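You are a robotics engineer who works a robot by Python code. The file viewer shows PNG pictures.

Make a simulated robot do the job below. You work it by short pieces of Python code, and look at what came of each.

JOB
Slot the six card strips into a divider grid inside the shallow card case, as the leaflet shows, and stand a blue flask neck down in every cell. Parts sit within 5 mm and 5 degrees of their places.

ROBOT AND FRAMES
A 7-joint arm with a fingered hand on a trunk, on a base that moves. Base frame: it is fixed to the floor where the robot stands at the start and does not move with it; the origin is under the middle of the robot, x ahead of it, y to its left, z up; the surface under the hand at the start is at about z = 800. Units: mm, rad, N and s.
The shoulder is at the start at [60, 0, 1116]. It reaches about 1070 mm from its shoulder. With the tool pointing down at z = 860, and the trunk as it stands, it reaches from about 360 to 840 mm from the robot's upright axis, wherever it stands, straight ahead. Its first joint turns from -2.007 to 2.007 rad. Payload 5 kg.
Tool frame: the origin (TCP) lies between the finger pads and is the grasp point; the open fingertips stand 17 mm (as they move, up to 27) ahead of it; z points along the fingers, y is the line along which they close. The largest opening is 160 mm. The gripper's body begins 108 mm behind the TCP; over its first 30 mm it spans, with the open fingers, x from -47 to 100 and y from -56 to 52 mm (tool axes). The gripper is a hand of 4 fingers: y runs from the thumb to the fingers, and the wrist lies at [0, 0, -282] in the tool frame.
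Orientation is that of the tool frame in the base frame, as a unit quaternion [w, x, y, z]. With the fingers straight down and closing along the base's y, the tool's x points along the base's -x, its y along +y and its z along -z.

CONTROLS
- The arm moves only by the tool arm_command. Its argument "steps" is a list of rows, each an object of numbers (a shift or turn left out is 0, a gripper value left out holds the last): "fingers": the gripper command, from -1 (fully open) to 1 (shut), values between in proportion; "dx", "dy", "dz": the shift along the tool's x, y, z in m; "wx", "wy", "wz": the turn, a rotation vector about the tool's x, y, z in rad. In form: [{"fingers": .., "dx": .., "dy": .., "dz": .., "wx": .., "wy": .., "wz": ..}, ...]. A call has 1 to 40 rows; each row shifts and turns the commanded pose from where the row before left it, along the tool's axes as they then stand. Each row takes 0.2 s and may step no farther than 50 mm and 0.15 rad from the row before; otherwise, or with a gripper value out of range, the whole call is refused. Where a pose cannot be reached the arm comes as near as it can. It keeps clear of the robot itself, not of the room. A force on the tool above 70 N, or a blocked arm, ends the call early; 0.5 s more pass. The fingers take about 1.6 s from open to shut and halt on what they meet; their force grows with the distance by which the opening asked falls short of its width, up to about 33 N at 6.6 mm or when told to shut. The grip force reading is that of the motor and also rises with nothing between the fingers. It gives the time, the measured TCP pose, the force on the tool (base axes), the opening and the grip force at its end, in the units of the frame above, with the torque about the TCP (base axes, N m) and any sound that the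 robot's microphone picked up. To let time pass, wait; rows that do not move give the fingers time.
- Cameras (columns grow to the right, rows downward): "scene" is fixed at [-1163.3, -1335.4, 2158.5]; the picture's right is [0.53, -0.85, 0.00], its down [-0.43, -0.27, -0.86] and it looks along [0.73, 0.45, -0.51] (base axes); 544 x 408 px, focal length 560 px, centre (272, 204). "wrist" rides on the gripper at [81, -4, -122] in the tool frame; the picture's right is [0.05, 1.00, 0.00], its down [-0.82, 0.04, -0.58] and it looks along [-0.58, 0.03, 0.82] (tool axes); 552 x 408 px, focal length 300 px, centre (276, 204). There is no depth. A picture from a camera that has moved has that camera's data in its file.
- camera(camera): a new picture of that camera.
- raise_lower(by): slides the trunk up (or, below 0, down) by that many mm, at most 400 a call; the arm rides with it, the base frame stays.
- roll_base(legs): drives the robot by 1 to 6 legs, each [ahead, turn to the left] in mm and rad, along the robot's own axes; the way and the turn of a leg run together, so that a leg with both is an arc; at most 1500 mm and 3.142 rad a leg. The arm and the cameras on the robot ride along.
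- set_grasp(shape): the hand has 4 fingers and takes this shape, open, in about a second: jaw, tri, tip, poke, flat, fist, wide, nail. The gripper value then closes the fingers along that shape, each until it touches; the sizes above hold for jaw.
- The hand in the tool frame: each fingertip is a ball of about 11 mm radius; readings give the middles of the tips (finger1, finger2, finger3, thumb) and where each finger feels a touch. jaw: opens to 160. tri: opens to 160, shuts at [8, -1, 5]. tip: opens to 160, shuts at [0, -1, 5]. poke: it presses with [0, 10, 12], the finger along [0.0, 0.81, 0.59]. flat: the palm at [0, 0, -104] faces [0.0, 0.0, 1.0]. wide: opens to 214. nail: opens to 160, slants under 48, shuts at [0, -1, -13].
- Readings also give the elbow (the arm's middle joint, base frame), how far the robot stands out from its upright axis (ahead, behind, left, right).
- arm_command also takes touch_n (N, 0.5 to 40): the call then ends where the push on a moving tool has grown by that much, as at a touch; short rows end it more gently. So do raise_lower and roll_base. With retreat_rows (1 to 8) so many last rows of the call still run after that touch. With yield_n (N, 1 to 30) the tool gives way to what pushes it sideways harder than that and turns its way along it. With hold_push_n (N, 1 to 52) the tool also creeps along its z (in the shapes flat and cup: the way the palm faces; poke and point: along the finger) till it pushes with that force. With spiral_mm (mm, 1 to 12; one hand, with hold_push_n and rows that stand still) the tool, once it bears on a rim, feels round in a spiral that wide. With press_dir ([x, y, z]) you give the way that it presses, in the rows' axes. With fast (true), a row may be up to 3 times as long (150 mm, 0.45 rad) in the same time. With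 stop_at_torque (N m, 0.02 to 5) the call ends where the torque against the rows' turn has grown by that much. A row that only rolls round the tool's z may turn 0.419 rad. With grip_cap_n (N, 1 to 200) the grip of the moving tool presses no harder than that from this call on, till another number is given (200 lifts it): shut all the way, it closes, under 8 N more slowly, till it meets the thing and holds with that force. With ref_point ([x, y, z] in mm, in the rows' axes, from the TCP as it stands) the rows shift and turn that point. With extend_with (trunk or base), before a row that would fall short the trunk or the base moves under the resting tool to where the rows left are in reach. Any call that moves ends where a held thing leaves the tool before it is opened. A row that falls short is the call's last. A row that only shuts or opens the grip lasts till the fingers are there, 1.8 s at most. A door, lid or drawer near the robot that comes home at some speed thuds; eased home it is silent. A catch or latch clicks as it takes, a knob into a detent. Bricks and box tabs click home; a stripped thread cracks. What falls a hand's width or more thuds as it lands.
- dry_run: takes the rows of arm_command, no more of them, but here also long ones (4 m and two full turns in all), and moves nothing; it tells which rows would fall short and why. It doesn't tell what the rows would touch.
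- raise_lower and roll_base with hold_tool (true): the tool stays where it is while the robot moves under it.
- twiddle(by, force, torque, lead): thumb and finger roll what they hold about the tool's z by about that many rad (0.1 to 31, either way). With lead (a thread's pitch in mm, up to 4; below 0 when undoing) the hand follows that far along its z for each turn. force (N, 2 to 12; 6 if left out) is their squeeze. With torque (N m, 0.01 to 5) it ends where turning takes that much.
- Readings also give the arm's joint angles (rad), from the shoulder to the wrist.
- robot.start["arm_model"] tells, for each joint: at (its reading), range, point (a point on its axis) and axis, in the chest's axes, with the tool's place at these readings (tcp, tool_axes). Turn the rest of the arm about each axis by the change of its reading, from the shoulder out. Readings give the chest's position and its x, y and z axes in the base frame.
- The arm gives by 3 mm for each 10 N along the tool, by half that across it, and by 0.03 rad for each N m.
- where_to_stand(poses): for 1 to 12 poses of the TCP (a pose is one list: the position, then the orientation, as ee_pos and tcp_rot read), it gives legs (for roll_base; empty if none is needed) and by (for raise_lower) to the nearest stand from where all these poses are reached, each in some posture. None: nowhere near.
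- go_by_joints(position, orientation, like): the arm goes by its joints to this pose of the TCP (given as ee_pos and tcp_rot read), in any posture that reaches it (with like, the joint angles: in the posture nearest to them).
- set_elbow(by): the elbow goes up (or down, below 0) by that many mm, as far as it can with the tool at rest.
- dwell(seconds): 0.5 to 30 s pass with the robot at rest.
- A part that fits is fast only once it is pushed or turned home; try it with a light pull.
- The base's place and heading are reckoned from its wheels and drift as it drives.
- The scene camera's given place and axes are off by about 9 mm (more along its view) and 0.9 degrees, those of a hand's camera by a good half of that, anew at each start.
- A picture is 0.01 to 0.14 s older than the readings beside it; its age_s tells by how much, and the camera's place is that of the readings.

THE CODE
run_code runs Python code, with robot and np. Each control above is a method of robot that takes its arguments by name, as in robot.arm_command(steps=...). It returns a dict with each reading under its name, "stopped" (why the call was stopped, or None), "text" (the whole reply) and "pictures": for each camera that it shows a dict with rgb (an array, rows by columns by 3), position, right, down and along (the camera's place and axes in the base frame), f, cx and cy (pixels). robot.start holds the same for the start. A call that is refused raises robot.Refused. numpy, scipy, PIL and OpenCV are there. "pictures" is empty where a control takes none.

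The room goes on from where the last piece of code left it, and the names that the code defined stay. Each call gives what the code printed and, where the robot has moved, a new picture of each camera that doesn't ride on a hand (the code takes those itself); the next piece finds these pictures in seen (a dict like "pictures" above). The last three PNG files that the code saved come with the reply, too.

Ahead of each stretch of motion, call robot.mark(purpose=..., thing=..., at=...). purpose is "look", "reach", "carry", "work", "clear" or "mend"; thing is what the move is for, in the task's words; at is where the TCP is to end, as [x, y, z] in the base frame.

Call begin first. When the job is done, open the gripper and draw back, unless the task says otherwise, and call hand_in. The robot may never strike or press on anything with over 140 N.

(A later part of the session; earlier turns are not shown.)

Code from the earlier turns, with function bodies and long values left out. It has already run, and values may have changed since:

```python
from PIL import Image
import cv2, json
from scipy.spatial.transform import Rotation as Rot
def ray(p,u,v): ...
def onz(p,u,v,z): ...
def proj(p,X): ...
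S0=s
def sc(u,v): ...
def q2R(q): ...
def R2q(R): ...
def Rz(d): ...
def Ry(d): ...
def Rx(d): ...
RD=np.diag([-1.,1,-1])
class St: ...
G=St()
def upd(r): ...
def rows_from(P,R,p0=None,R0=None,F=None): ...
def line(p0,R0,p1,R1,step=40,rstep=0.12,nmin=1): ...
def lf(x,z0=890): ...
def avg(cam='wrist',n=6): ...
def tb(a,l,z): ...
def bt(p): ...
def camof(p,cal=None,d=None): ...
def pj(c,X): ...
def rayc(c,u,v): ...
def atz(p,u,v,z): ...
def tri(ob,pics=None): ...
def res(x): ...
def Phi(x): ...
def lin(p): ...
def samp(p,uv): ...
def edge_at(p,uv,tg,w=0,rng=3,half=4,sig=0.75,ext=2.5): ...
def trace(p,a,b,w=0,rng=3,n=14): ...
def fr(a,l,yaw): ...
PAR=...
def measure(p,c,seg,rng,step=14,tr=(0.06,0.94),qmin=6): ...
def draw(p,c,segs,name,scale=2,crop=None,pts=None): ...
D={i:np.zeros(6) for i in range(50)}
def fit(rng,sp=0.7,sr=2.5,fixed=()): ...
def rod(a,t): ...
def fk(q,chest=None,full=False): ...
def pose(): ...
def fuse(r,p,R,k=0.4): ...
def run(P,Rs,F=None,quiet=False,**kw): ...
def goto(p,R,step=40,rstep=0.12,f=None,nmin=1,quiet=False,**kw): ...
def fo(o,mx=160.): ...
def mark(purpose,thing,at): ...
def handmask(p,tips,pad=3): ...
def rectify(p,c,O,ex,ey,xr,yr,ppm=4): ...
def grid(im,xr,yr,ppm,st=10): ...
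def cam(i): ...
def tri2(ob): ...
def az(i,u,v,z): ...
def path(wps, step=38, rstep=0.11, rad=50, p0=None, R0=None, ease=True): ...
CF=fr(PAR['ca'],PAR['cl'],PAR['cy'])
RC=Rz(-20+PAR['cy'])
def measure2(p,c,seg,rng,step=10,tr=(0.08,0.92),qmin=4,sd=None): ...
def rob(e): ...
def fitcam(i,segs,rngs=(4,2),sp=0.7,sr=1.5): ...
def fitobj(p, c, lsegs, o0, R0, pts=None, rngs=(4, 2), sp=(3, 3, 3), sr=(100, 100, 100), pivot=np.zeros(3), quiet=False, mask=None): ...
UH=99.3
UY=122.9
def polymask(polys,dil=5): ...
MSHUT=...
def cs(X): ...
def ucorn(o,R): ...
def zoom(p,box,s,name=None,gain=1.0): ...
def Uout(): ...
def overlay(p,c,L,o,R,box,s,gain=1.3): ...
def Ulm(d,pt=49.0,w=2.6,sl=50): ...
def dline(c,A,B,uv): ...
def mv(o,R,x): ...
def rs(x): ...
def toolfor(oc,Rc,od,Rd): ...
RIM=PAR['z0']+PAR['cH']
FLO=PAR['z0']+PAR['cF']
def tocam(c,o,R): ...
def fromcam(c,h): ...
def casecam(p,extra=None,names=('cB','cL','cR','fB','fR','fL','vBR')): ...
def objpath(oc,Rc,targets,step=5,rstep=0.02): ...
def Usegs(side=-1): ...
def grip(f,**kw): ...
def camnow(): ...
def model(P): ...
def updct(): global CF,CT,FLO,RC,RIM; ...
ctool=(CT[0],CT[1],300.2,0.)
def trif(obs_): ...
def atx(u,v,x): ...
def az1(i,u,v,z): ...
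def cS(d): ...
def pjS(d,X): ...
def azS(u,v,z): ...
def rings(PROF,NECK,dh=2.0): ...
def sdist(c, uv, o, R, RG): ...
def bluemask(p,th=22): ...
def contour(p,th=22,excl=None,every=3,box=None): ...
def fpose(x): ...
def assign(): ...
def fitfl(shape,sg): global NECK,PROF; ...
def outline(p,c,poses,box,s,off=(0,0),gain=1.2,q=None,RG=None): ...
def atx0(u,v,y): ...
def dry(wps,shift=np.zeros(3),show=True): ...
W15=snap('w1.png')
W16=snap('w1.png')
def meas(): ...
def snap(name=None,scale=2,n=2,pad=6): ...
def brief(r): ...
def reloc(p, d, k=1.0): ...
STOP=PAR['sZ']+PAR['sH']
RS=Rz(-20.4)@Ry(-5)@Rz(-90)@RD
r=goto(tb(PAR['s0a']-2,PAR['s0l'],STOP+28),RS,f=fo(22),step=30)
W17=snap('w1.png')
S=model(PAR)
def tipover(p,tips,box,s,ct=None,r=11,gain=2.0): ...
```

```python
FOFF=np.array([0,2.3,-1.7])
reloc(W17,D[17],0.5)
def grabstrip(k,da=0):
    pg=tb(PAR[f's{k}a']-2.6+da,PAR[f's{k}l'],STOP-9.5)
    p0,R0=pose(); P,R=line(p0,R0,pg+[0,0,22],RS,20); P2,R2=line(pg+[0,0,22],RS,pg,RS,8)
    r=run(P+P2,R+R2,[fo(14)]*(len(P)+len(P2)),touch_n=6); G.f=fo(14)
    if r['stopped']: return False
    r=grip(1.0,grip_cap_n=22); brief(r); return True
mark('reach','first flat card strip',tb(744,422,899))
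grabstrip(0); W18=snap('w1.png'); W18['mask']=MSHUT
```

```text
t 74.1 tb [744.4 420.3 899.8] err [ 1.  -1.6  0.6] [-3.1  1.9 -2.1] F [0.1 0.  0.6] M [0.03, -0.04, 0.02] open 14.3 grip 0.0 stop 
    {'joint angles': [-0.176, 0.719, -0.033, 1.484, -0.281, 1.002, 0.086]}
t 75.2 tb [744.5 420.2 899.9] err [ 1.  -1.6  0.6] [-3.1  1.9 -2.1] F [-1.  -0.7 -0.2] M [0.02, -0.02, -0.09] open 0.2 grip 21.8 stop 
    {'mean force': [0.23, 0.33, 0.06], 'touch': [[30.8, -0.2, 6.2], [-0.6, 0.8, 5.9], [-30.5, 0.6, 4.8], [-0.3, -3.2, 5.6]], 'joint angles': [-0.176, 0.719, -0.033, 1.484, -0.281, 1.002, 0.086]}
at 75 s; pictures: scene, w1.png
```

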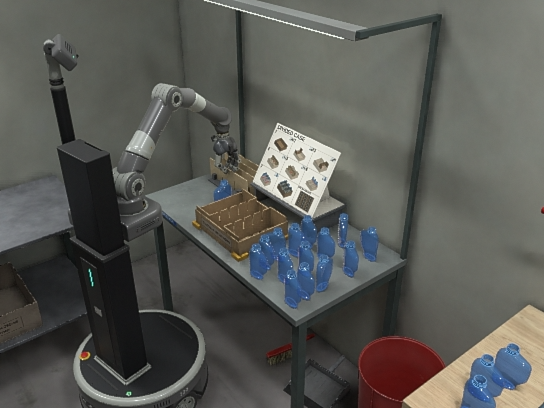

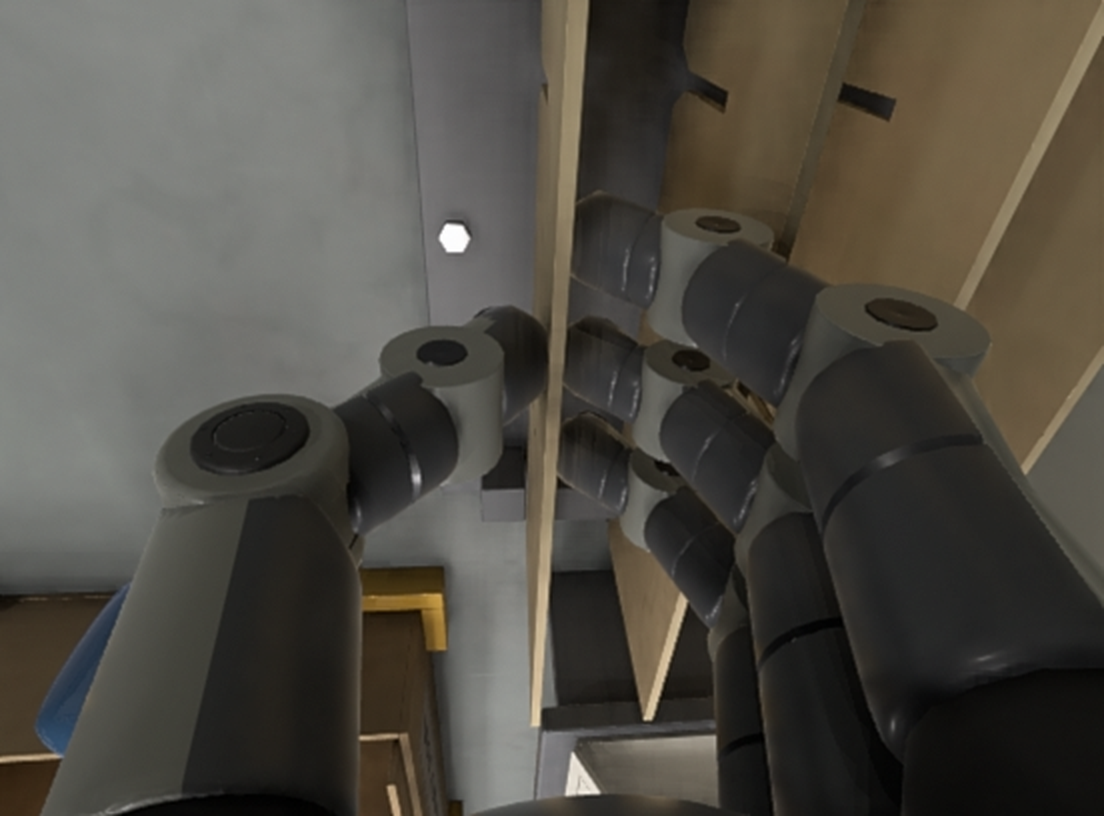

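```python
SH=99.5; SY=PAR['sL']/2
def Ssegs():
    return {'t':((0,-SY,SH),(0,85,SH),3.1),'b':((-1.5,-SY,0),(-1.5,75,0),0),'e':((-0.3,-SY,SH),(0.3,-SY,SH),0),'v':((-1.5,-SY,0),(-1.5,-SY,SH),0)}
def inrack(p,k):
    S=model(PAR); names=[f's{j}t' for j in range(k+1,4)]+['tF']
    c=fitcam(p['i'],{n:S[n] for n in names})
    f=fr(PAR[f's{k}a'],PAR[f's{k}l'],PAR[f's{k}y'])
    o,R,sg=fitobj(p,c,Ssegs(),f(0,0,STOP-SH),Rz(-20+PAR[f's{k}y']),pivot=(0,0,87),sp=(3,0.8,0.7),sr=(1.5,30,15),rngs=(5,2))
    e,Re=pose(); print('in tool',Re.T@(o+R@[0,0,SH]-e),Rot.from_matrix(Re.T@R@np.array([[0,1,0],[1,0,0],[0,0,-1.]]).T).as_rotvec(degrees=True))
    return tocam(c,o,R)
HS=inrack(W18,0)
UTOP=FLO+UH
def carrystrip(k,xs,H):
    oc,Rc=fromcam(camnow(),H); p0,R0=pose()
    ph,Rh=toolfor(oc,Rc,CF(xs,2.5,UTOP+13),RC@Rx(2))
    a0=bt(p0)[0]
    P,R=path([(p0+[0,0,62],R0,22),(tb(min(690,a0-40),415,1056),R0,50),(CF(xs+8,150,1058),R0,60),(ph+[0,0,30],Rh,25),(ph,Rh)])
    t=robot.dry_run(steps=rows_from(P,R))['text']
    if not t.startswith('every'): print(t); return None
    print(np.array([bt(p) for p in P]).T)
    return run(P,R)
mark('carry','first flat card strip',CF(73.7,0,898))
r=carrystrip(0,73.7,HS); W19=snap('w1.png'); W19['mask']=MSHUT
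```

```text
cam 18 [ 0.4 -0.1  0.1 -1.8 -0.1  2.7] {'s1t': (3, 0.1), 's2t': (9, 0.0), 's3t': (3, 0.1)}
obj [ -2.   -0.   -0.   -0.1 -29.1   9.5] sd [0.1 0.7 0.4 1.4 1.  0.4] {'t': (29, 0.0), 'b': (15, -0.1), 'e': (1, -0.0), 'v': (7, -0.0)} []
in tool [ 0.6  0.6 -9.2] [ 3.3  0.1 -0.6]
[[ 743.8  742.5  728.9  710.8  692.4  679.3  670.6  662.   653.4  645.6  639.7  635.8  633.4  631.1  629.2  629.2]
 [ 421.2  421.1  419.5  417.1  402.3  370.5  335.1  299.6  264.2  228.6  192.6  156.5  120.3   84.2   53.9   53.5]
 [ 917.7  954.1  987.6 1019.2 1046.2 1056.3 1056.8 1057.1 1057.4 1057.1 1055.5 1052.4 1048.2 1043.9 1028.5 1010.3]]
t 78.9 tb [ 630.7   54.6 1010.7] err [1.5 1.1 0.4] [-2.6 -3.2  3.2] F [-0.3 -0.  -0.1] M [0.01, 0.0, 0.04] open 0.2 grip 21.8 stop 
    {'touch': [[30.1, 0.4, 6.0], [0.0, 0.9, 5.2], [-31.6, 1.5, 5.4], [0.6, -2.3, 5.1]], 'joint angles': [0.332, 0.33, -0.225, 1.819, -0.159, 1.121, -0.731]}
at 79 s; pictures: scene, w1.png
```

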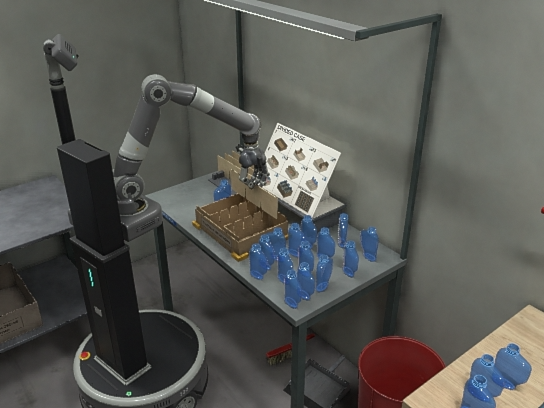

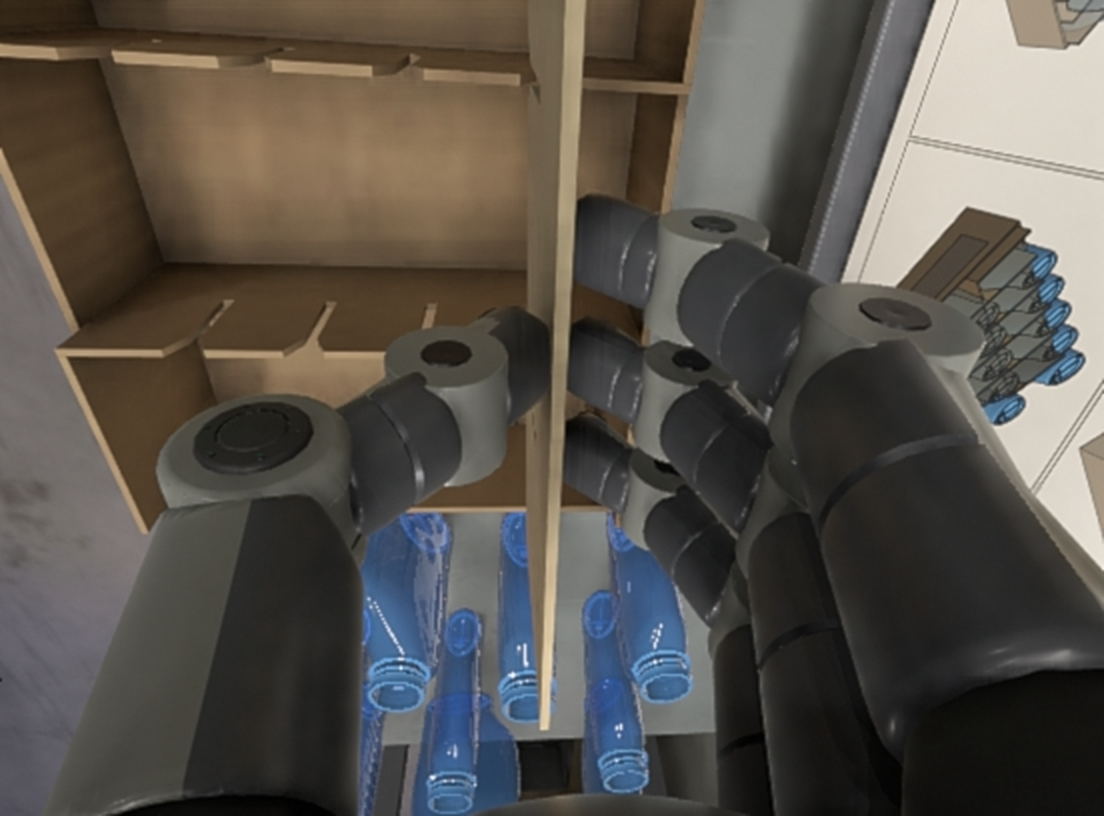

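```python
def seg(f,A,B,w): return (f(*A),f(*B),w)
def Uworld(o,R,tag):
    out={}
    for k,s in Usegs(1).items():
        if k[0]=='t' or k in('bF','wt'): out[tag+k]=(o+R@np.array(s[0],float),o+R@np.array(s[1],float),s[2])
    out[tag+'wt2']=(o+R@[0,-UY,UH],o+R@[106,-UY,UH],3)
    return out
SP_=[[(522,0),(590,0),(565,735),(535,735),(522,500)]]
def casefree():
    x,y=PAR['cW']/2,PAR['cL']/2
    return {'cF':seg(CF,(-x,-45,RIM),(-x,45,RIM),4),'cB':seg(CF,(x,-25,RIM),(x,45,RIM),4),'cR':seg(CF,(-110,-y,RIM),(110,-y,RIM),4),'fF':seg(CF,(-x+2,-50,FLO),(-x+2,45,FLO),0),'fB':seg(CF,(x-2,-25,FLO),(x-2,45,FLO),0)}
W19['mask']=MSHUT|polymask(SP_)
c19=fitcam(19,casefree(),sp=1.2,sr=2)
def Usegs2():
    s=Usegs(1); s={k:v for k,v in s.items() if k[0]=='t' or k in('bF','wt')}; s['wt2']=((0,-UY,UH),(106,-UY,UH),3)
    for j,y in enumerate((-73.7,-24.6,24.6,73.7)): pass
    return s
sL=Usegs2(); sL.pop('bF')
oL,RL,g1=fitobj(W19,c19,sL,CF(0.5,54.5,FLO),RC@Rz(89.5),sp=(1.5,1.5,0.3),sr=(1,1,8),rngs=(3,1.5)); print(ucorn(oL,RL))
oR_,RR_,g2=fitobj(W19,c19,Usegs2(),CF(-0.5,-54.8,FLO),RC@Rz(-90),sp=(1.5,1.5,0.3),sr=(1,1,8),rngs=(3,1.5)); print(ucorn(oR_,RR_))
def scorn(o,R): return np.array([cs(o+R@np.array(v)) for v in [(0,-SY,0),(0,-54.4,0),(0,54.4,0),(0,SY,0),(0,0,SH)]])
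oc,Rc,g3=fitobj(W19,c19,Ssegs(),*fromcam(c19,HS),pivot=(0,0,87),sp=(1,0.4,0.4),sr=(3,30,10),rngs=(5,2),mask=MSHUT); print(scorn(oc,Rc),RC.T@Rot.from_matrix(Rc@RC.T).as_rotvec(degrees=True))
draw(W19,c19,g1+g2+g3+list(casefree().values()),'d0.png')
```

```text
cam 19 [-0.6  0.5  0.2  0.   0.3 -0. ] {'cF': (5, 0.0), 'cB': (3, -0.0), 'cR': (3, 0.0), 'fF': (7, 0.1), 'fB': (4, -0.0)}
obj [-0.4  0.1  0.  -0.  -0.   0.6] sd [0.1 0.1 0.3 1.  1.  0.5] {'t0': (5, -0.0), 't1': (5, -0.0), 't2': (5, -0.0), 't3': (5, -0.0), 't4': (2, 0.1), 'wt2': (3, 0.0)} []
[[ 124.8   51.6  807.7]
 [ 125.7  159.1  807.7]
 [-124.    53.6  807.7]
 [-123.1  161.1  807.7]
 [   0.4   54.1  907. ]]
obj [-0.9  0.3  0.  -0.1  0.4  4.1] sd [0.2 0.3 0.3 1.  0.9 1.5] {'t0': (5, 0.0), 't1': (4, -0.1), 't2': (2, 0.0), 'bF': (15, 0.0), 'wt2': (7, 0.0)} []
[[-124.6  -52.9  807.8]
 [-124.2 -160.4  807.7]
 [ 124.1  -51.9  807.7]
 [ 124.6 -159.4  807.7]
 [  -0.2  -53.9  907.1]]
obj [ 0.4 -0.2  0.4 -3.8 37.3 17. ] sd [0.  0.4 0.3 2.4 1.  0.5] {'t': (29, -0.0), 'b': (13, 0.0), 'e': (1, -0.5), 'v': (7, -0.0)} []
[[  74.  -157.9  914.9]
 [  71.8  -51.3  918.1]
 [  69.7   57.4  921.4]
 [  67.5  164.   924.6]
 [  74.1    0.1 1019.1]] [1.7 1.9 1.2]
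at 79 s; pictures: d0.png
```

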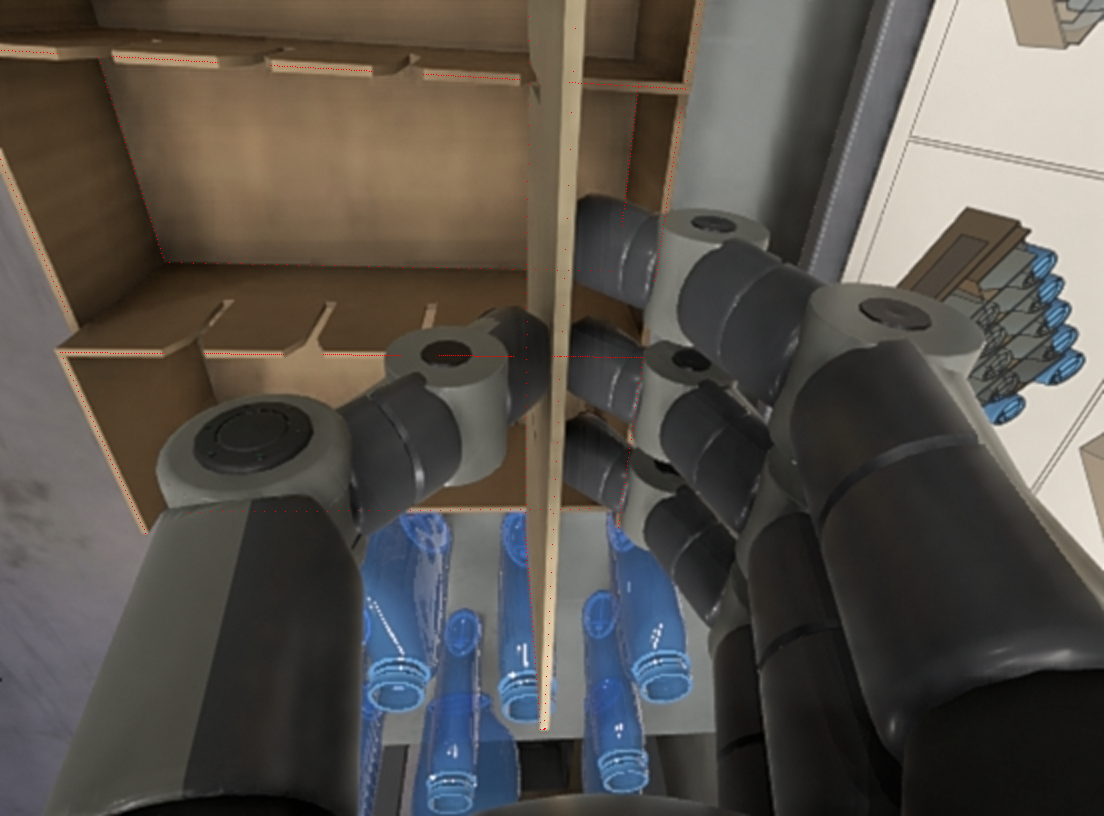

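```python
def insertstrip(oc,Rc,xs,yaw=-0.3,yc=0.0,tn=5):
    R0d=RC@Rz(yaw); R2d=R0d@Rx(2)
    P,R=objpath(oc,Rc,[(CF(xs,yc+2.5,UTOP+6),R2d,5),(CF(xs,yc+2.5,RIM+2.5),R2d,5),(CF(xs,yc-0.3,RIM+1.5),R2d,2),(CF(xs,yc-0.3,RIM-6),R0d,3),(CF(xs,yc,FLO+52),R0d,8),(CF(xs,yc,FLO+40),R0d,4),(CF(xs,yc,FLO+5),R0d,8),(CF(xs,yc,FLO-3),R0d,2)])
    r=run(P,R,touch_n=tn); print('rows',len(P),'left',np.linalg.norm(P[-1]-pose()[0])); return r
mark('work','first flat card strip',CF(73.7,0,898))
r=insertstrip(oc,Rc,73.8); W20=snap('w1.png'); W20['mask']=MSHUT; HS=tocam(c19,oc,Rc)
```

```text
t 83.1 tb [629.2  52.6 954.9] err [-0.6 -1.  59.4] [22.  -3.1  2.6] F [-0.  -1.4  2.2] M [0.29, -0.03, 0.0] open 0.2 grip 21.9 stop stopped in row 17: the force on the tool changed by as much as was asked; the commanded po
    {'touch': [[30.2, -0.1, 5.3], [-0.5, 0.8, 5.4], [-30.5, 2.9, 6.7], [-0.4, -2.1, 4.1]], 'joint angles': [0.344, 0.379, -0.215, 1.906, -0.058, 0.92, -0.686]}
rows 28 left 59.38726437957702
at 83 s; pictures: scene, w1.png
```

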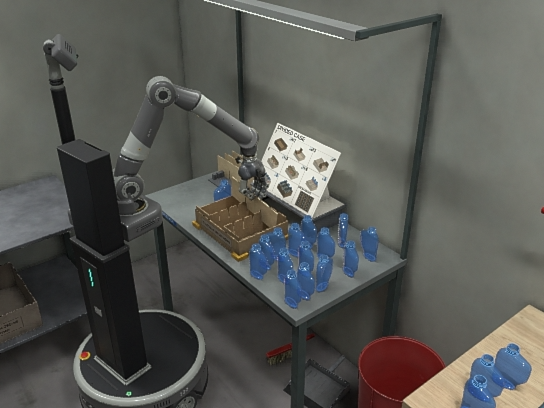

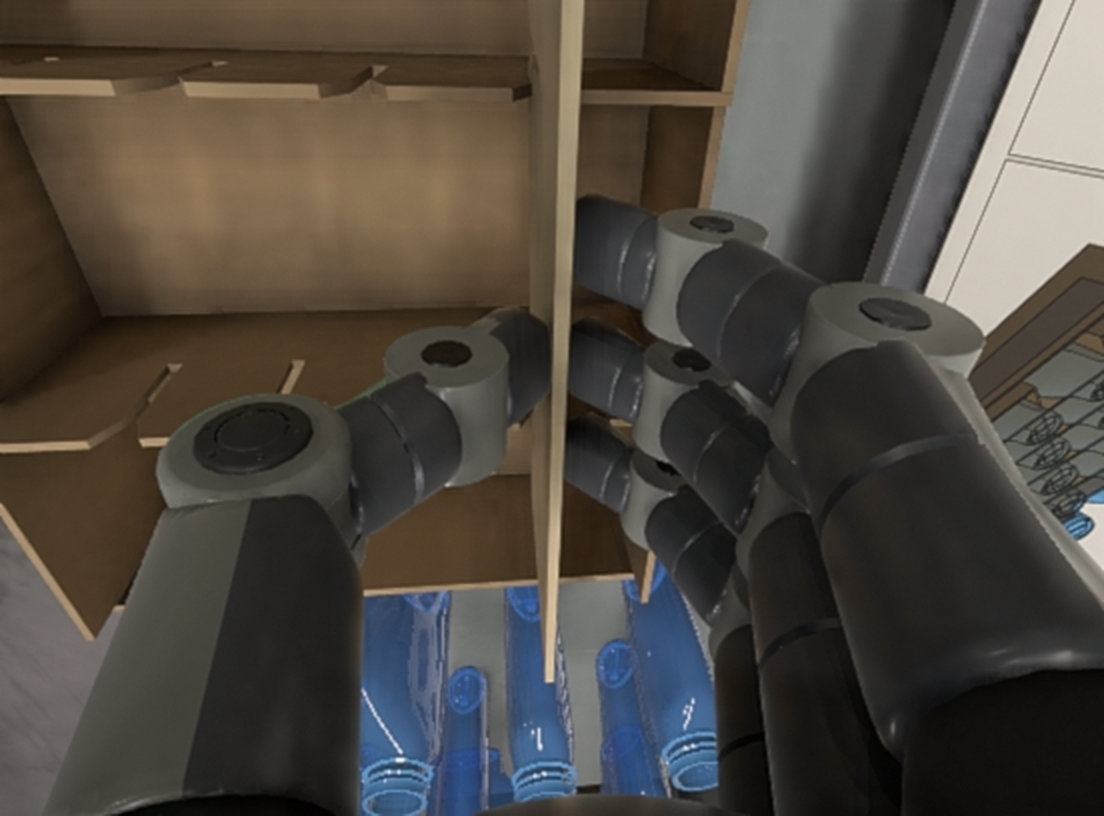

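```python
W20['mask']=MSHUT|polymask([[(522,0),(590,0),(565,690),(535,690),(522,500)]])
segs=casefree(); segs.update({k:v for k,v in Uworld(oL,RL,'L').items() if k[1]=='t'}); segs.update({k:v for k,v in Uworld(oR_,RR_,'R').items()})
c20=fitcam(20,segs,sp=1.2,sr=2)
o0,R0_=fromcam(c20,HS); pv=o0+R0_@[0,0,87]; R1_=R0_@Rx(7.5)
oc,Rc,g3=fitobj(W20,c20,Ssegs(),pv-R1_@[0,0,87],R1_,pts=[((0,-SY,SH),(549,682))],pivot=(0,0,87),sp=(1,1,1),sr=(50,30,10),rngs=(4,2),mask=MSHUT); print(scorn(oc,Rc),RC.T@Rot.from_matrix(Rc@RC.T).as_rotvec(degrees=True),RIM)
draw(W20,c20,g3+list(segs.values()),'d0.png')
Image.fromarray(np.hstack([zoom(W20,(250,0,310,110),8,gain=1.4),zoom(W20,(250,240,310,350),8,gain=1.4),zoom(W19,(250,0,310,110),8,gain=1.4)])).save('a.png')
SB=dict(S0); SB['rgb']=avg('scene',6); zoom(SB,(190,140,300,260),9,'b.png',1.3)
```

```text
cam 20 [-1.6 -0.2  1.5 -0.4 -0.9 -3.3] {'cR': (7, 0.0), 'fF': (8, 0.0), 'fB': (3, 0.3), 'Lt0': (5, 0.1), 'Lt1': (3, -0.1), 'Lt2': (4, -0.1), 'Lt3': (4, -0.0), 'Rt0': (3, -0.2), 'Rt1': (1, -0.3), 'RbF': (11, -0.2), 'Rwt': (1, -0.6), 'Rwt2': (5, 0.1)}
obj [  0.2  -0.    0.  -12.8  -2.2  22.4] sd [0.1 1.  0.9 6.6 1.1 0.9] {'t': (26, -0.0), 'b': (10, -0.1), 'e': (1, -0.0), 'v': (7, -0.0)} [0.2 0.3]
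[[  74.9 -148.3  843.2]
 [  73.3  -42.7  858.2]
 [  71.8   65.   873.6]
 [  70.2  170.6  888.7]
 [  72.2   -3.   964.4]] [ 8.1 -0.3  0.8] 887.7928200391267
at 83 s; pictures: d0.png, a.png, b.png
```

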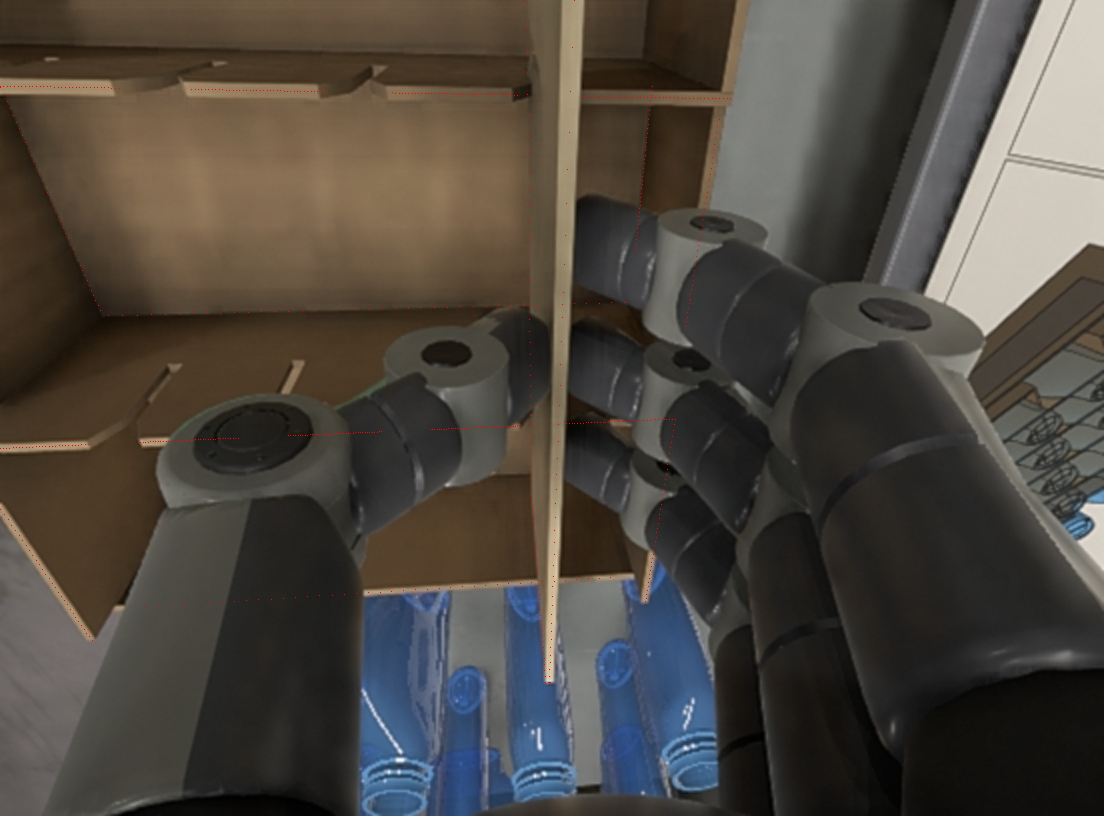

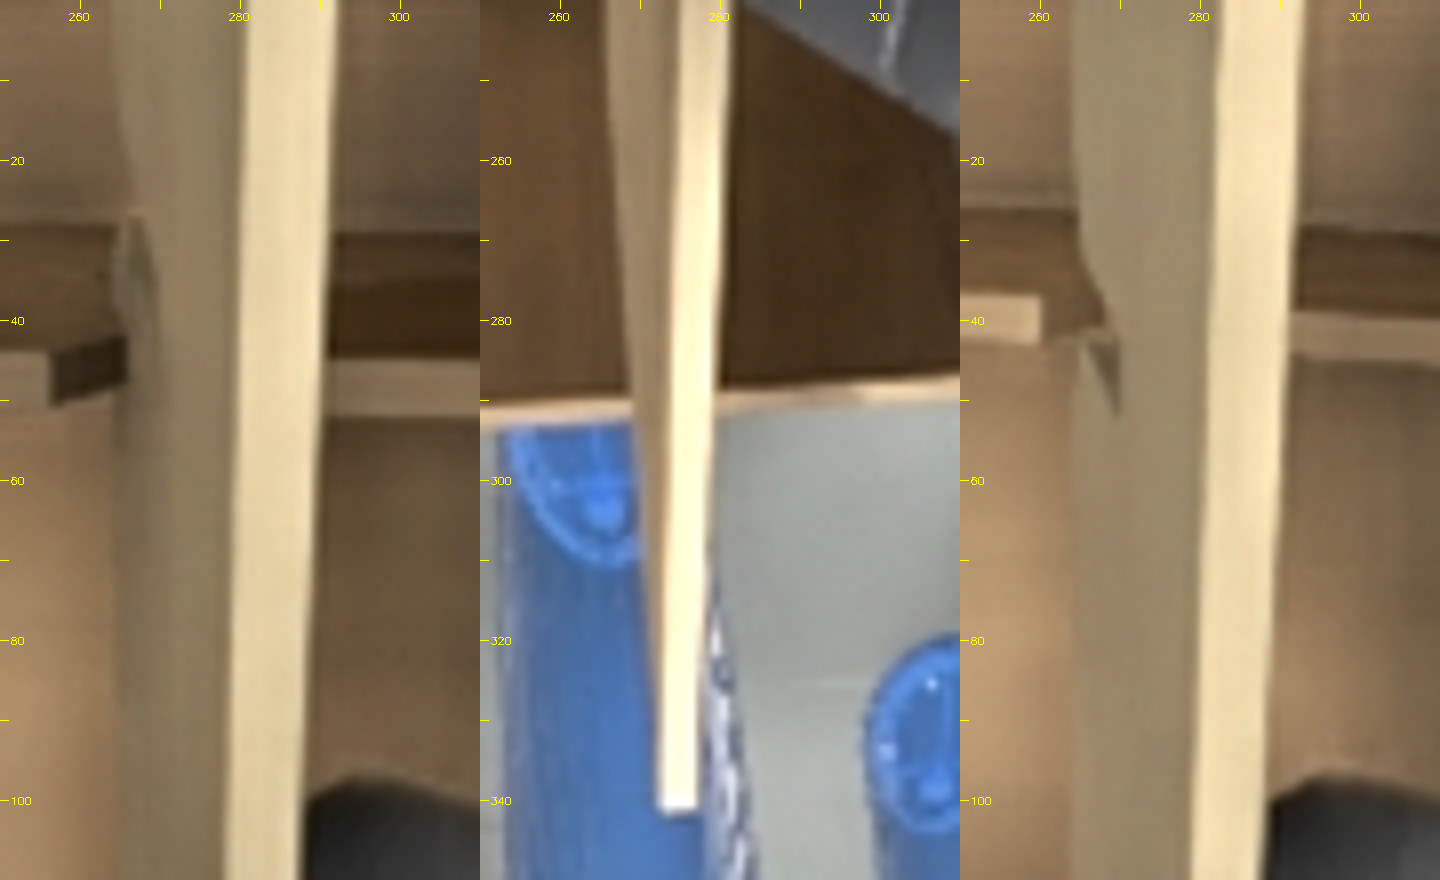

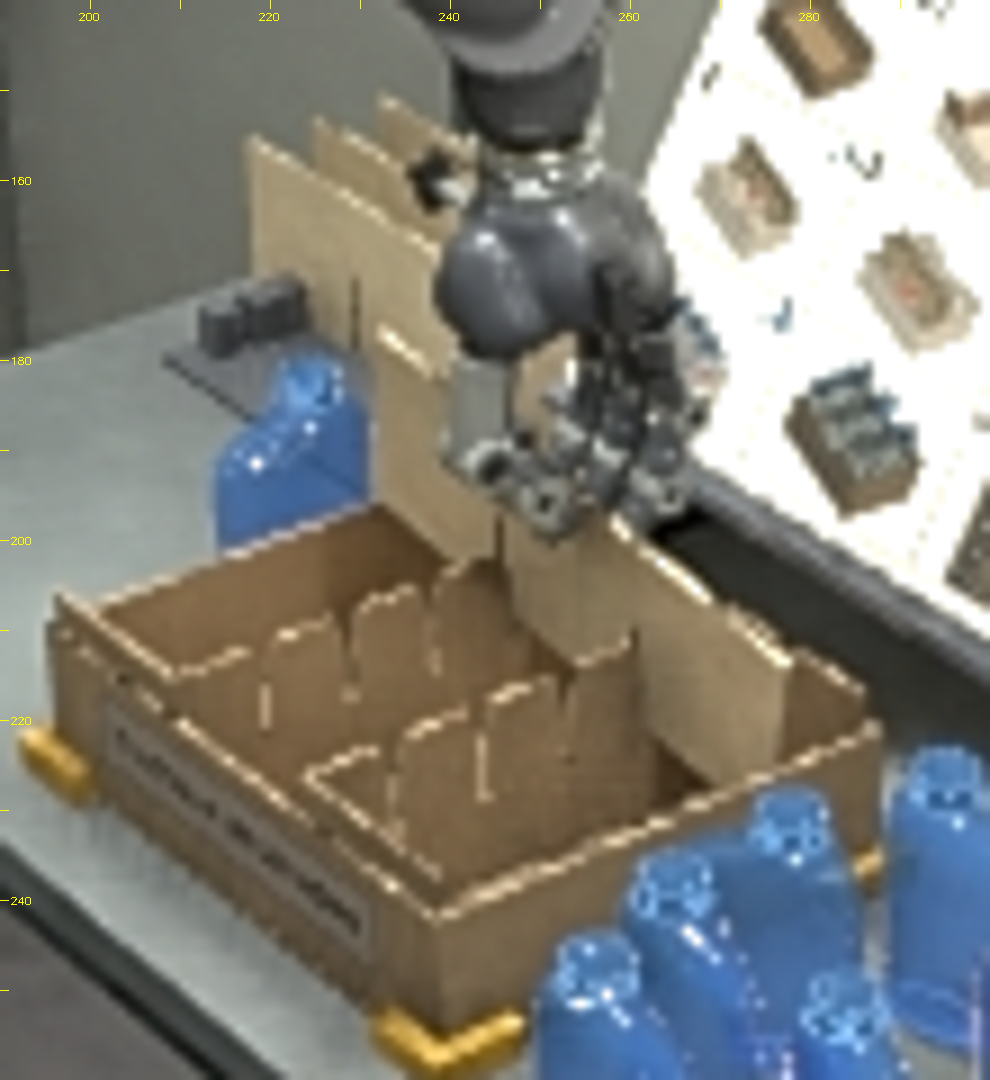

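```python
for c,(o,R) in ((c19,fromcam(c19,HS)),(c20,(oc,Rc))):
    print([pj(c,o+R@np.array(v)).round(1).tolist() for v in [(-1.5,54.4+5.5,0),(-1.5,54.4-5.5,0),(-1.5,54.4+2.4,6),(-1.5,54.4-2.4,6),(-1.5,54.4-2.4,50),(0,-SY,SH)]])
S=model(PAR)
f=fr(PAR['s1a'],PAR['s1l'],PAR['s1y']); O=f(-1.5,0,0)
ims=[grid(rectify(G.pics[i],cam(i),O,f(-1.5,1,0)-O,np.array([0,0,1.]),(20,90),(795,875),8),(20,90),(795,875),8) for i in (17,18,15)]
Image.fromarray(np.hstack(ims)).save('a.png')
f=fr(PAR['s0a'],PAR['s0l'],PAR['s0y']); O=f(-2,0,0)
ims=[grid(rectify(G.pics[i],cam(i),O,f(-2,1,0)-O,np.array([0,0,1.]),(-175,175),(795,920),4),(-175,175),(795,920),4) for i in (0,1)]
Image.fromarray(np.vstack(ims)).save('b.png')
```

```text
[[264.4, 25.7], [264.2, 45.5], [264.9, 32.6], [264.9, 41.4], [270.4, 54.5], [272.2, 364.5]]
[[263.7, 7.6], [263.8, 28.9], [264.3, 16.0], [264.4, 25.5], [269.8, 47.8], [274.7, 341.3]]
at 83 s; pictures: a.png, b.png
```

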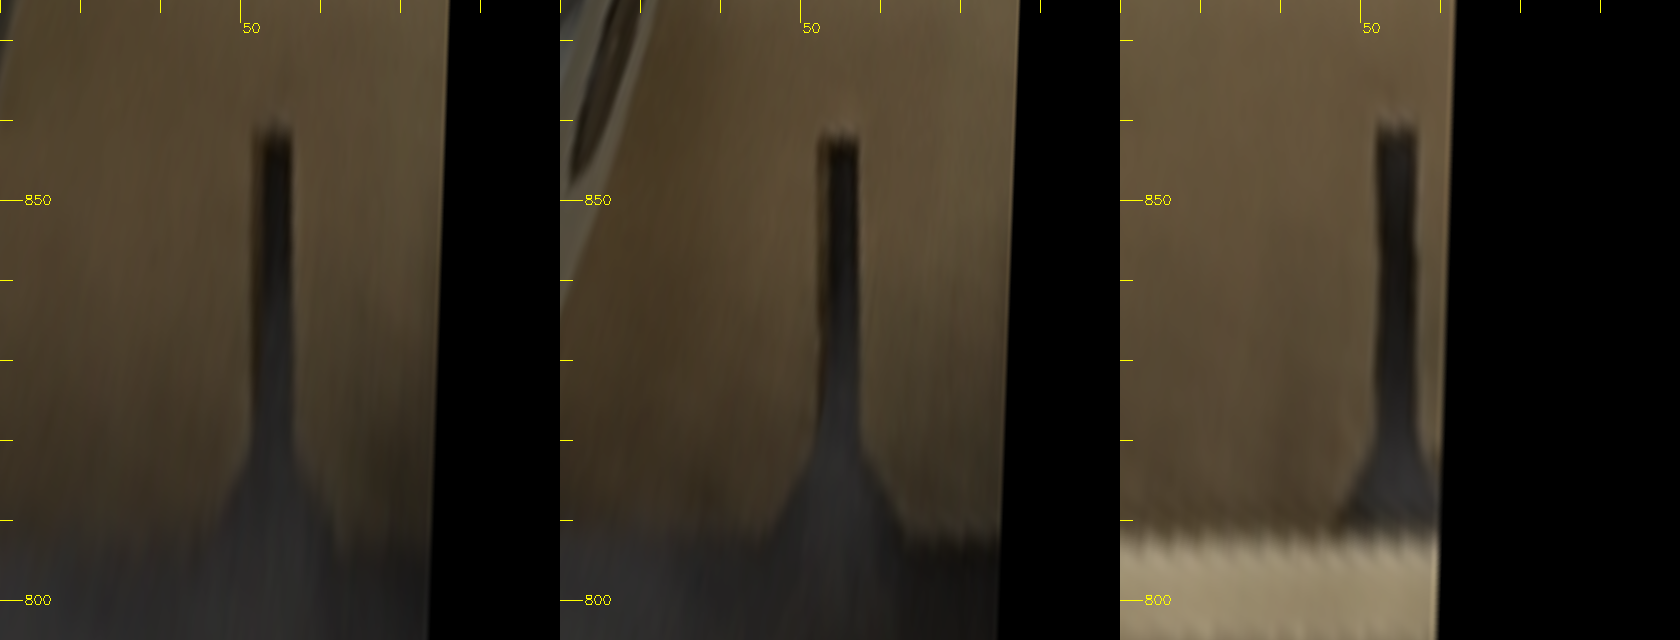

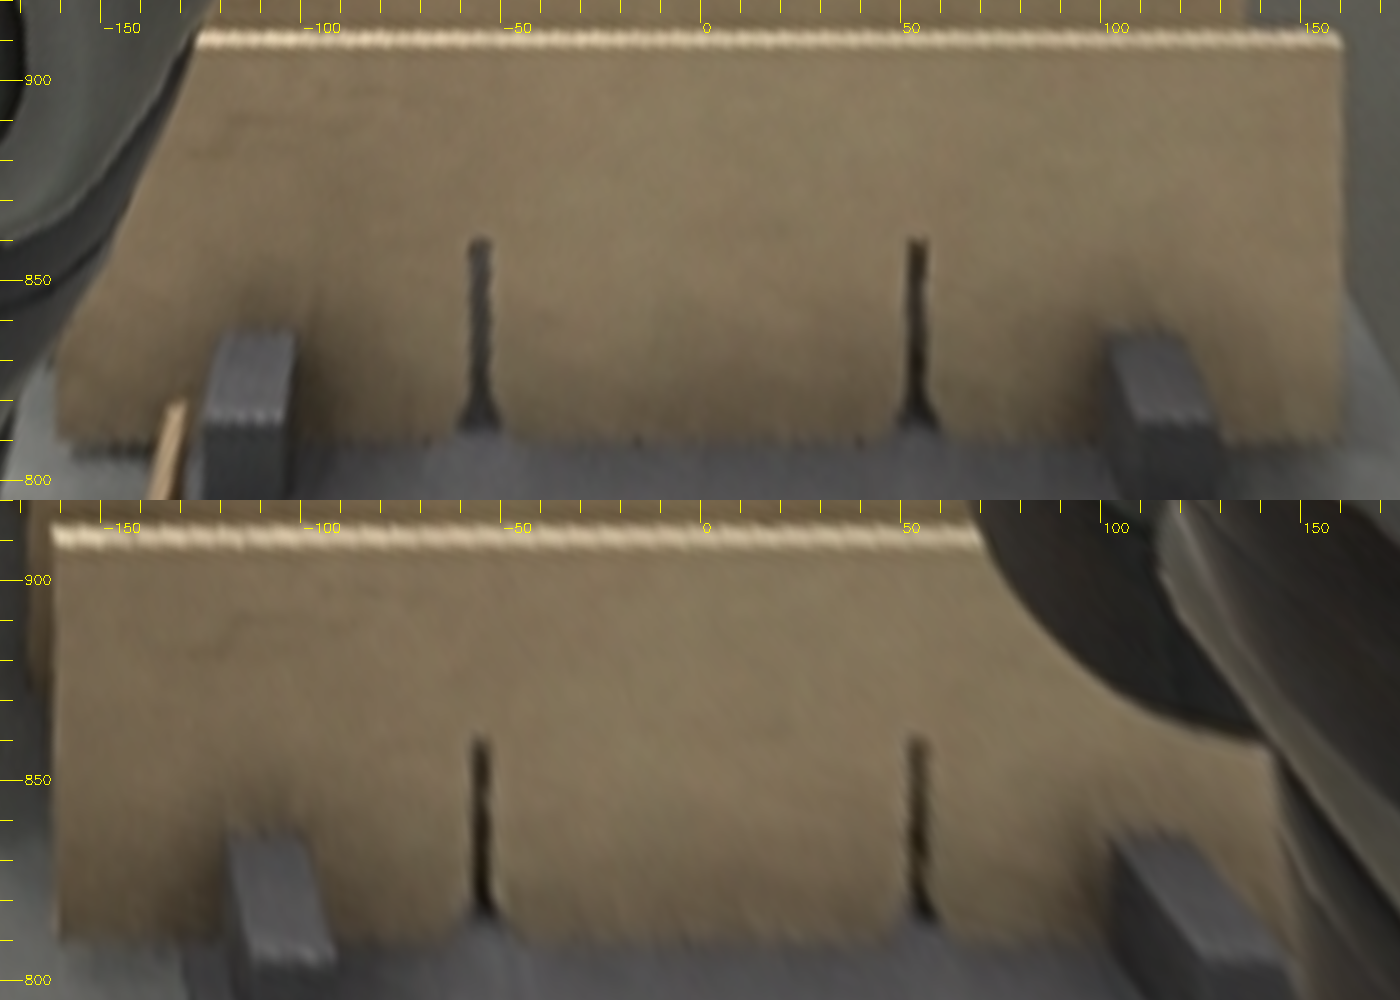

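```python
mark('mend','first flat card strip',CF(73.7,0,980))
HS=tocam(c20,oc,Rc); R0d=RC@Rz(-0.3); R2d=R0d@Rx(2)
P,R=objpath(oc,Rc,[(CF(73.8,2,RIM+1),R2d,6),(CF(73.8,-1.2,RIM+0.5),R2d,2)],rstep=0.03)
r=run(P,R); W21=snap('w1.png')
def stripcam(p,H,pts=None,sp=(1,0.5,0.5),sr=(15,30,15),nplaced=0):
    p['mask']=MSHUT|polymask(SP_)
    segs=casefree(); segs.update({k:v for k,v in Uworld(oL,RL,'L').items() if k[1]=='t'}); segs.update(Uworld(oR_,RR_,'R')); segs.pop('Rwt2' if False else 'Rwt')
    if nplaced: segs={k:v for k,v in segs.items() if k not in('cB','fB','Lt0','Rt4')}
    c=fitcam(p['i'],segs,sp=1.2,sr=2)
    o,R,g=fitobj(p,c,Ssegs(),*fromcam(c,H),pts=pts,pivot=(0,0,87),sp=sp,sr=sr,rngs=(6,2),mask=MSHUT); print(scorn(o,R),RC.T@Rot.from_matrix(R@RC.T).as_rotvec(degrees=True))
    print([pj(c,o+R@np.array(v)).round(1).tolist() for v in [(-1.5,46,0),(-1.5,52,10),(-1.5,63,0),(0,-SY,SH)]])
    return c,o,R
c21,oc,Rc=stripcam(W21,HS); zoom(W21,(250,0,310,110),8,'a.png',gain=1.4)
```

```text
t 84.7 tb [632.2  50.2 976.7] err [ 1.4  0.4 -1.3] [-20.7   0.9  -1.9] F [-0.7  0.5  0. ] M [0.01, 0.0, 0.01] open 0.2 grip 22.1 stop 
    {'touch': [[30.3, -0.4, 6.4], [-0.3, 0.9, 4.8], [-31.8, 2.6, 4.6], [-0.1, -1.6, 5.8]], 'joint angles': [0.22, 0.34, -0.279, 1.911, -0.223, 0.918, -0.496]}
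cam 21 [-1.2  0.6  1.   1.7  2.4 -2.2] {'cB': (2, -0.0), 'cR': (2, 0.7), 'fF': (8, -0.1), 'fB': (5, -0.0), 'Lt0': (4, -0.1), 'Lt1': (2, -0.1), 'Lt2': (4, -0.1), 'Lt3': (4, 0.2), 'Rt0': (4, 0.1), 'Rt1': (3, -0.1), 'Rt2': (2, 0.0), 'RbF': (13, -0.0), 'Rwt2': (6, -0.1)}
obj [ -0.1  -0.1   0.2 -29.2   9.9 -16.9] sd [0.1 0.5 0.5 3.8 1.  0.6] {'t': (27, 0.0), 'b': (13, 0.0), 'e': (1, -0.1), 'v': (8, -0.0)} []
[[  69.5 -165.3  889.5]
 [  71.9  -58.7  888. ]
 [  74.3   50.1  886.4]
 [  76.6  156.7  884.8]
 [  74.4   -2.9  986.6]] [-0.8  0.7 -1.3]
[[263.5, 38.5], [264.7, 31.2], [263.7, 6.1], [272.0, 347.3]]
at 85 s; pictures: scene, w1.png, a.png
```

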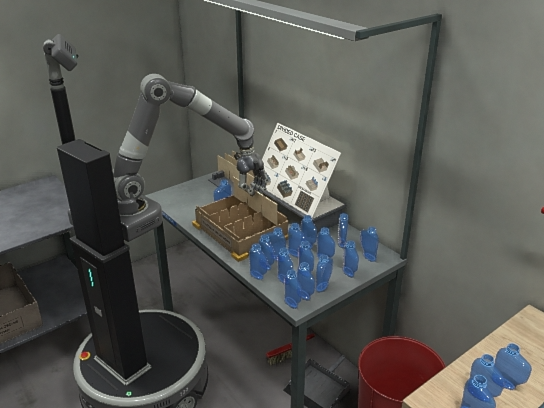

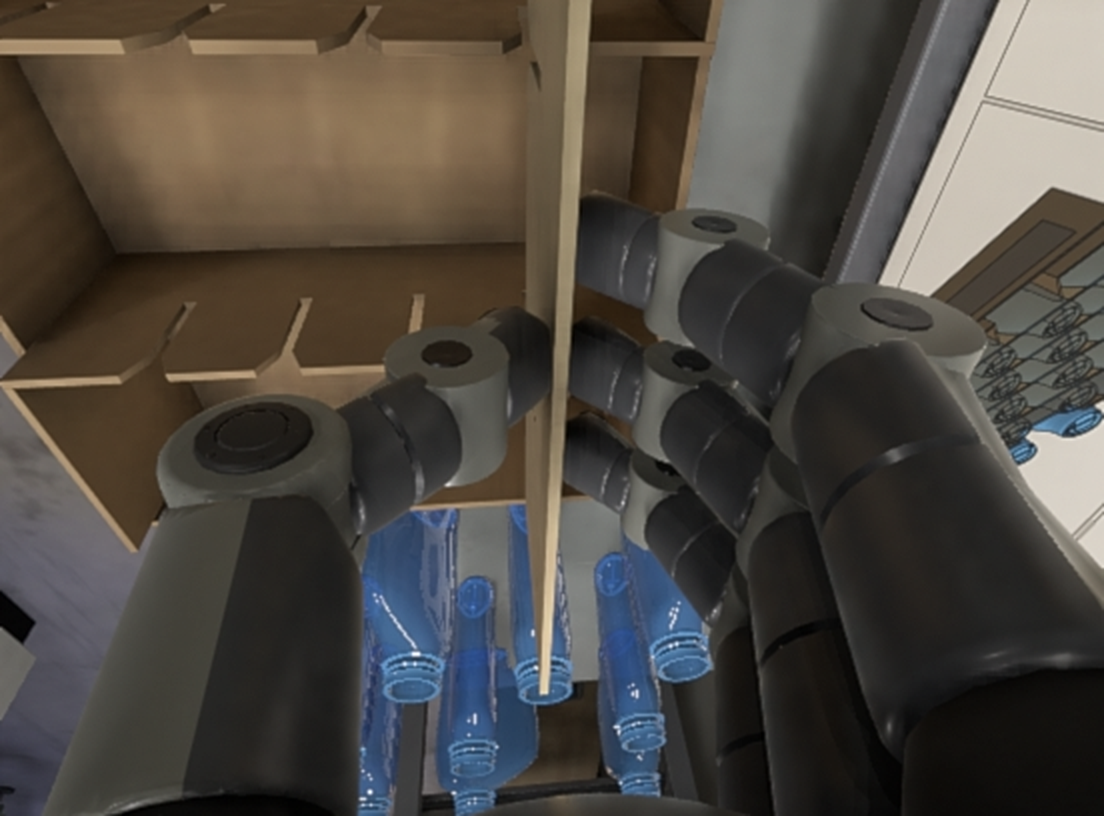

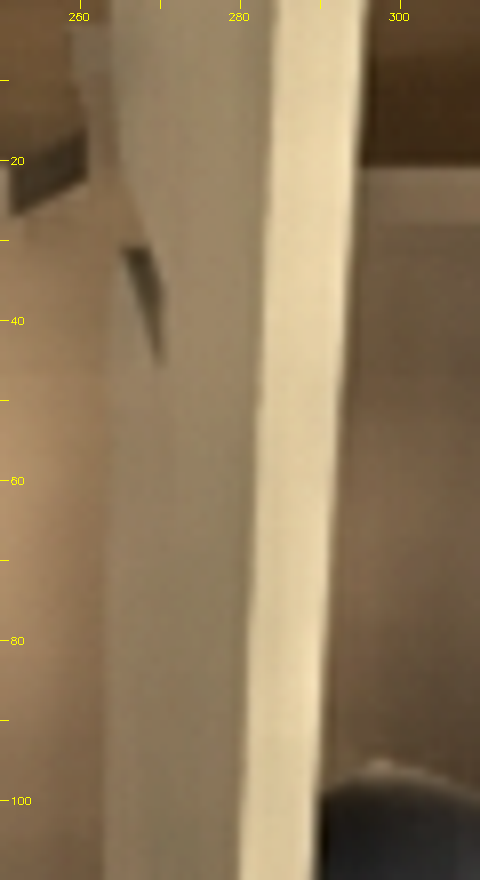

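```python
HS=tocam(c21,oc,Rc); Rm2=R0d@Rx(-2)
P,R=objpath(oc,Rc,[(CF(73.8,-3,RIM+1.5),Rm2,3),(CF(73.8,1.0,RIM+1.0),Rm2,2)],rstep=0.03)
r=run(P,R); W22=snap()
c22,oc,Rc=stripcam(W22,HS); zoom(W22,(250,0,310,110),8,'a.png',gain=1.4)
```

```text
t 85.9 tb [630.7  57.6 978.9] err [-1.1  0.3  0.6] [ 3.6 -2.1 -1.4] F [-0.1  0.3  0.1] M [0.0, 0.02, -0.02] open 0.2 grip 21.9 stop 
    {'touch': [[29.4, 0.1, 5.8], [-0.2, 0.8, 4.8], [-30.1, 2.1, 5.3], [-0.1, -2.1, 5.7]], 'joint angles': [0.194, 0.321, -0.283, 1.936, -0.241, 0.887, -0.461]}
cam 22 [-2.2 -1.1  1.4  5.4 -1.9 -2.8] {'cB': (4, 0.1), 'cR': (3, 0.5), 'fF': (7, -0.1), 'fB': (4, 0.1), 'Lt0': (4, 0.1), 'Lt1': (1, 0.0), 'Lt2': (4, -0.3), 'Lt3': (4, -0.1), 'Rt0': (4, -0.5), 'Rt1': (3, -0.9), 'Rt2': (2, -0.8), 'RbF': (13, -0.4), 'Rwt2': (6, 0.0)}
obj [-0.  -0.   0.1 -5.3 -1.7 -2.2] sd [0.1 0.5 0.5 3.8 1.  0.6] {'t': (27, 0.0), 'b': (10, -0.0), 'e': (1, -0.0), 'v': (8, -0.0)} []
[[  72.4 -161.4  894.6]
 [  73.5  -54.8  890.8]
 [  74.6   54.   887.1]
 [  75.8  160.6  883.4]
 [  73.5    3.1  988.4]] [-2.  -0.3 -0.6]
[[263.9, 39.3], [265.1, 31.9], [264.1, 7.0], [271.7, 348.5]]
at 86 s; pictures: scene, a.png
```

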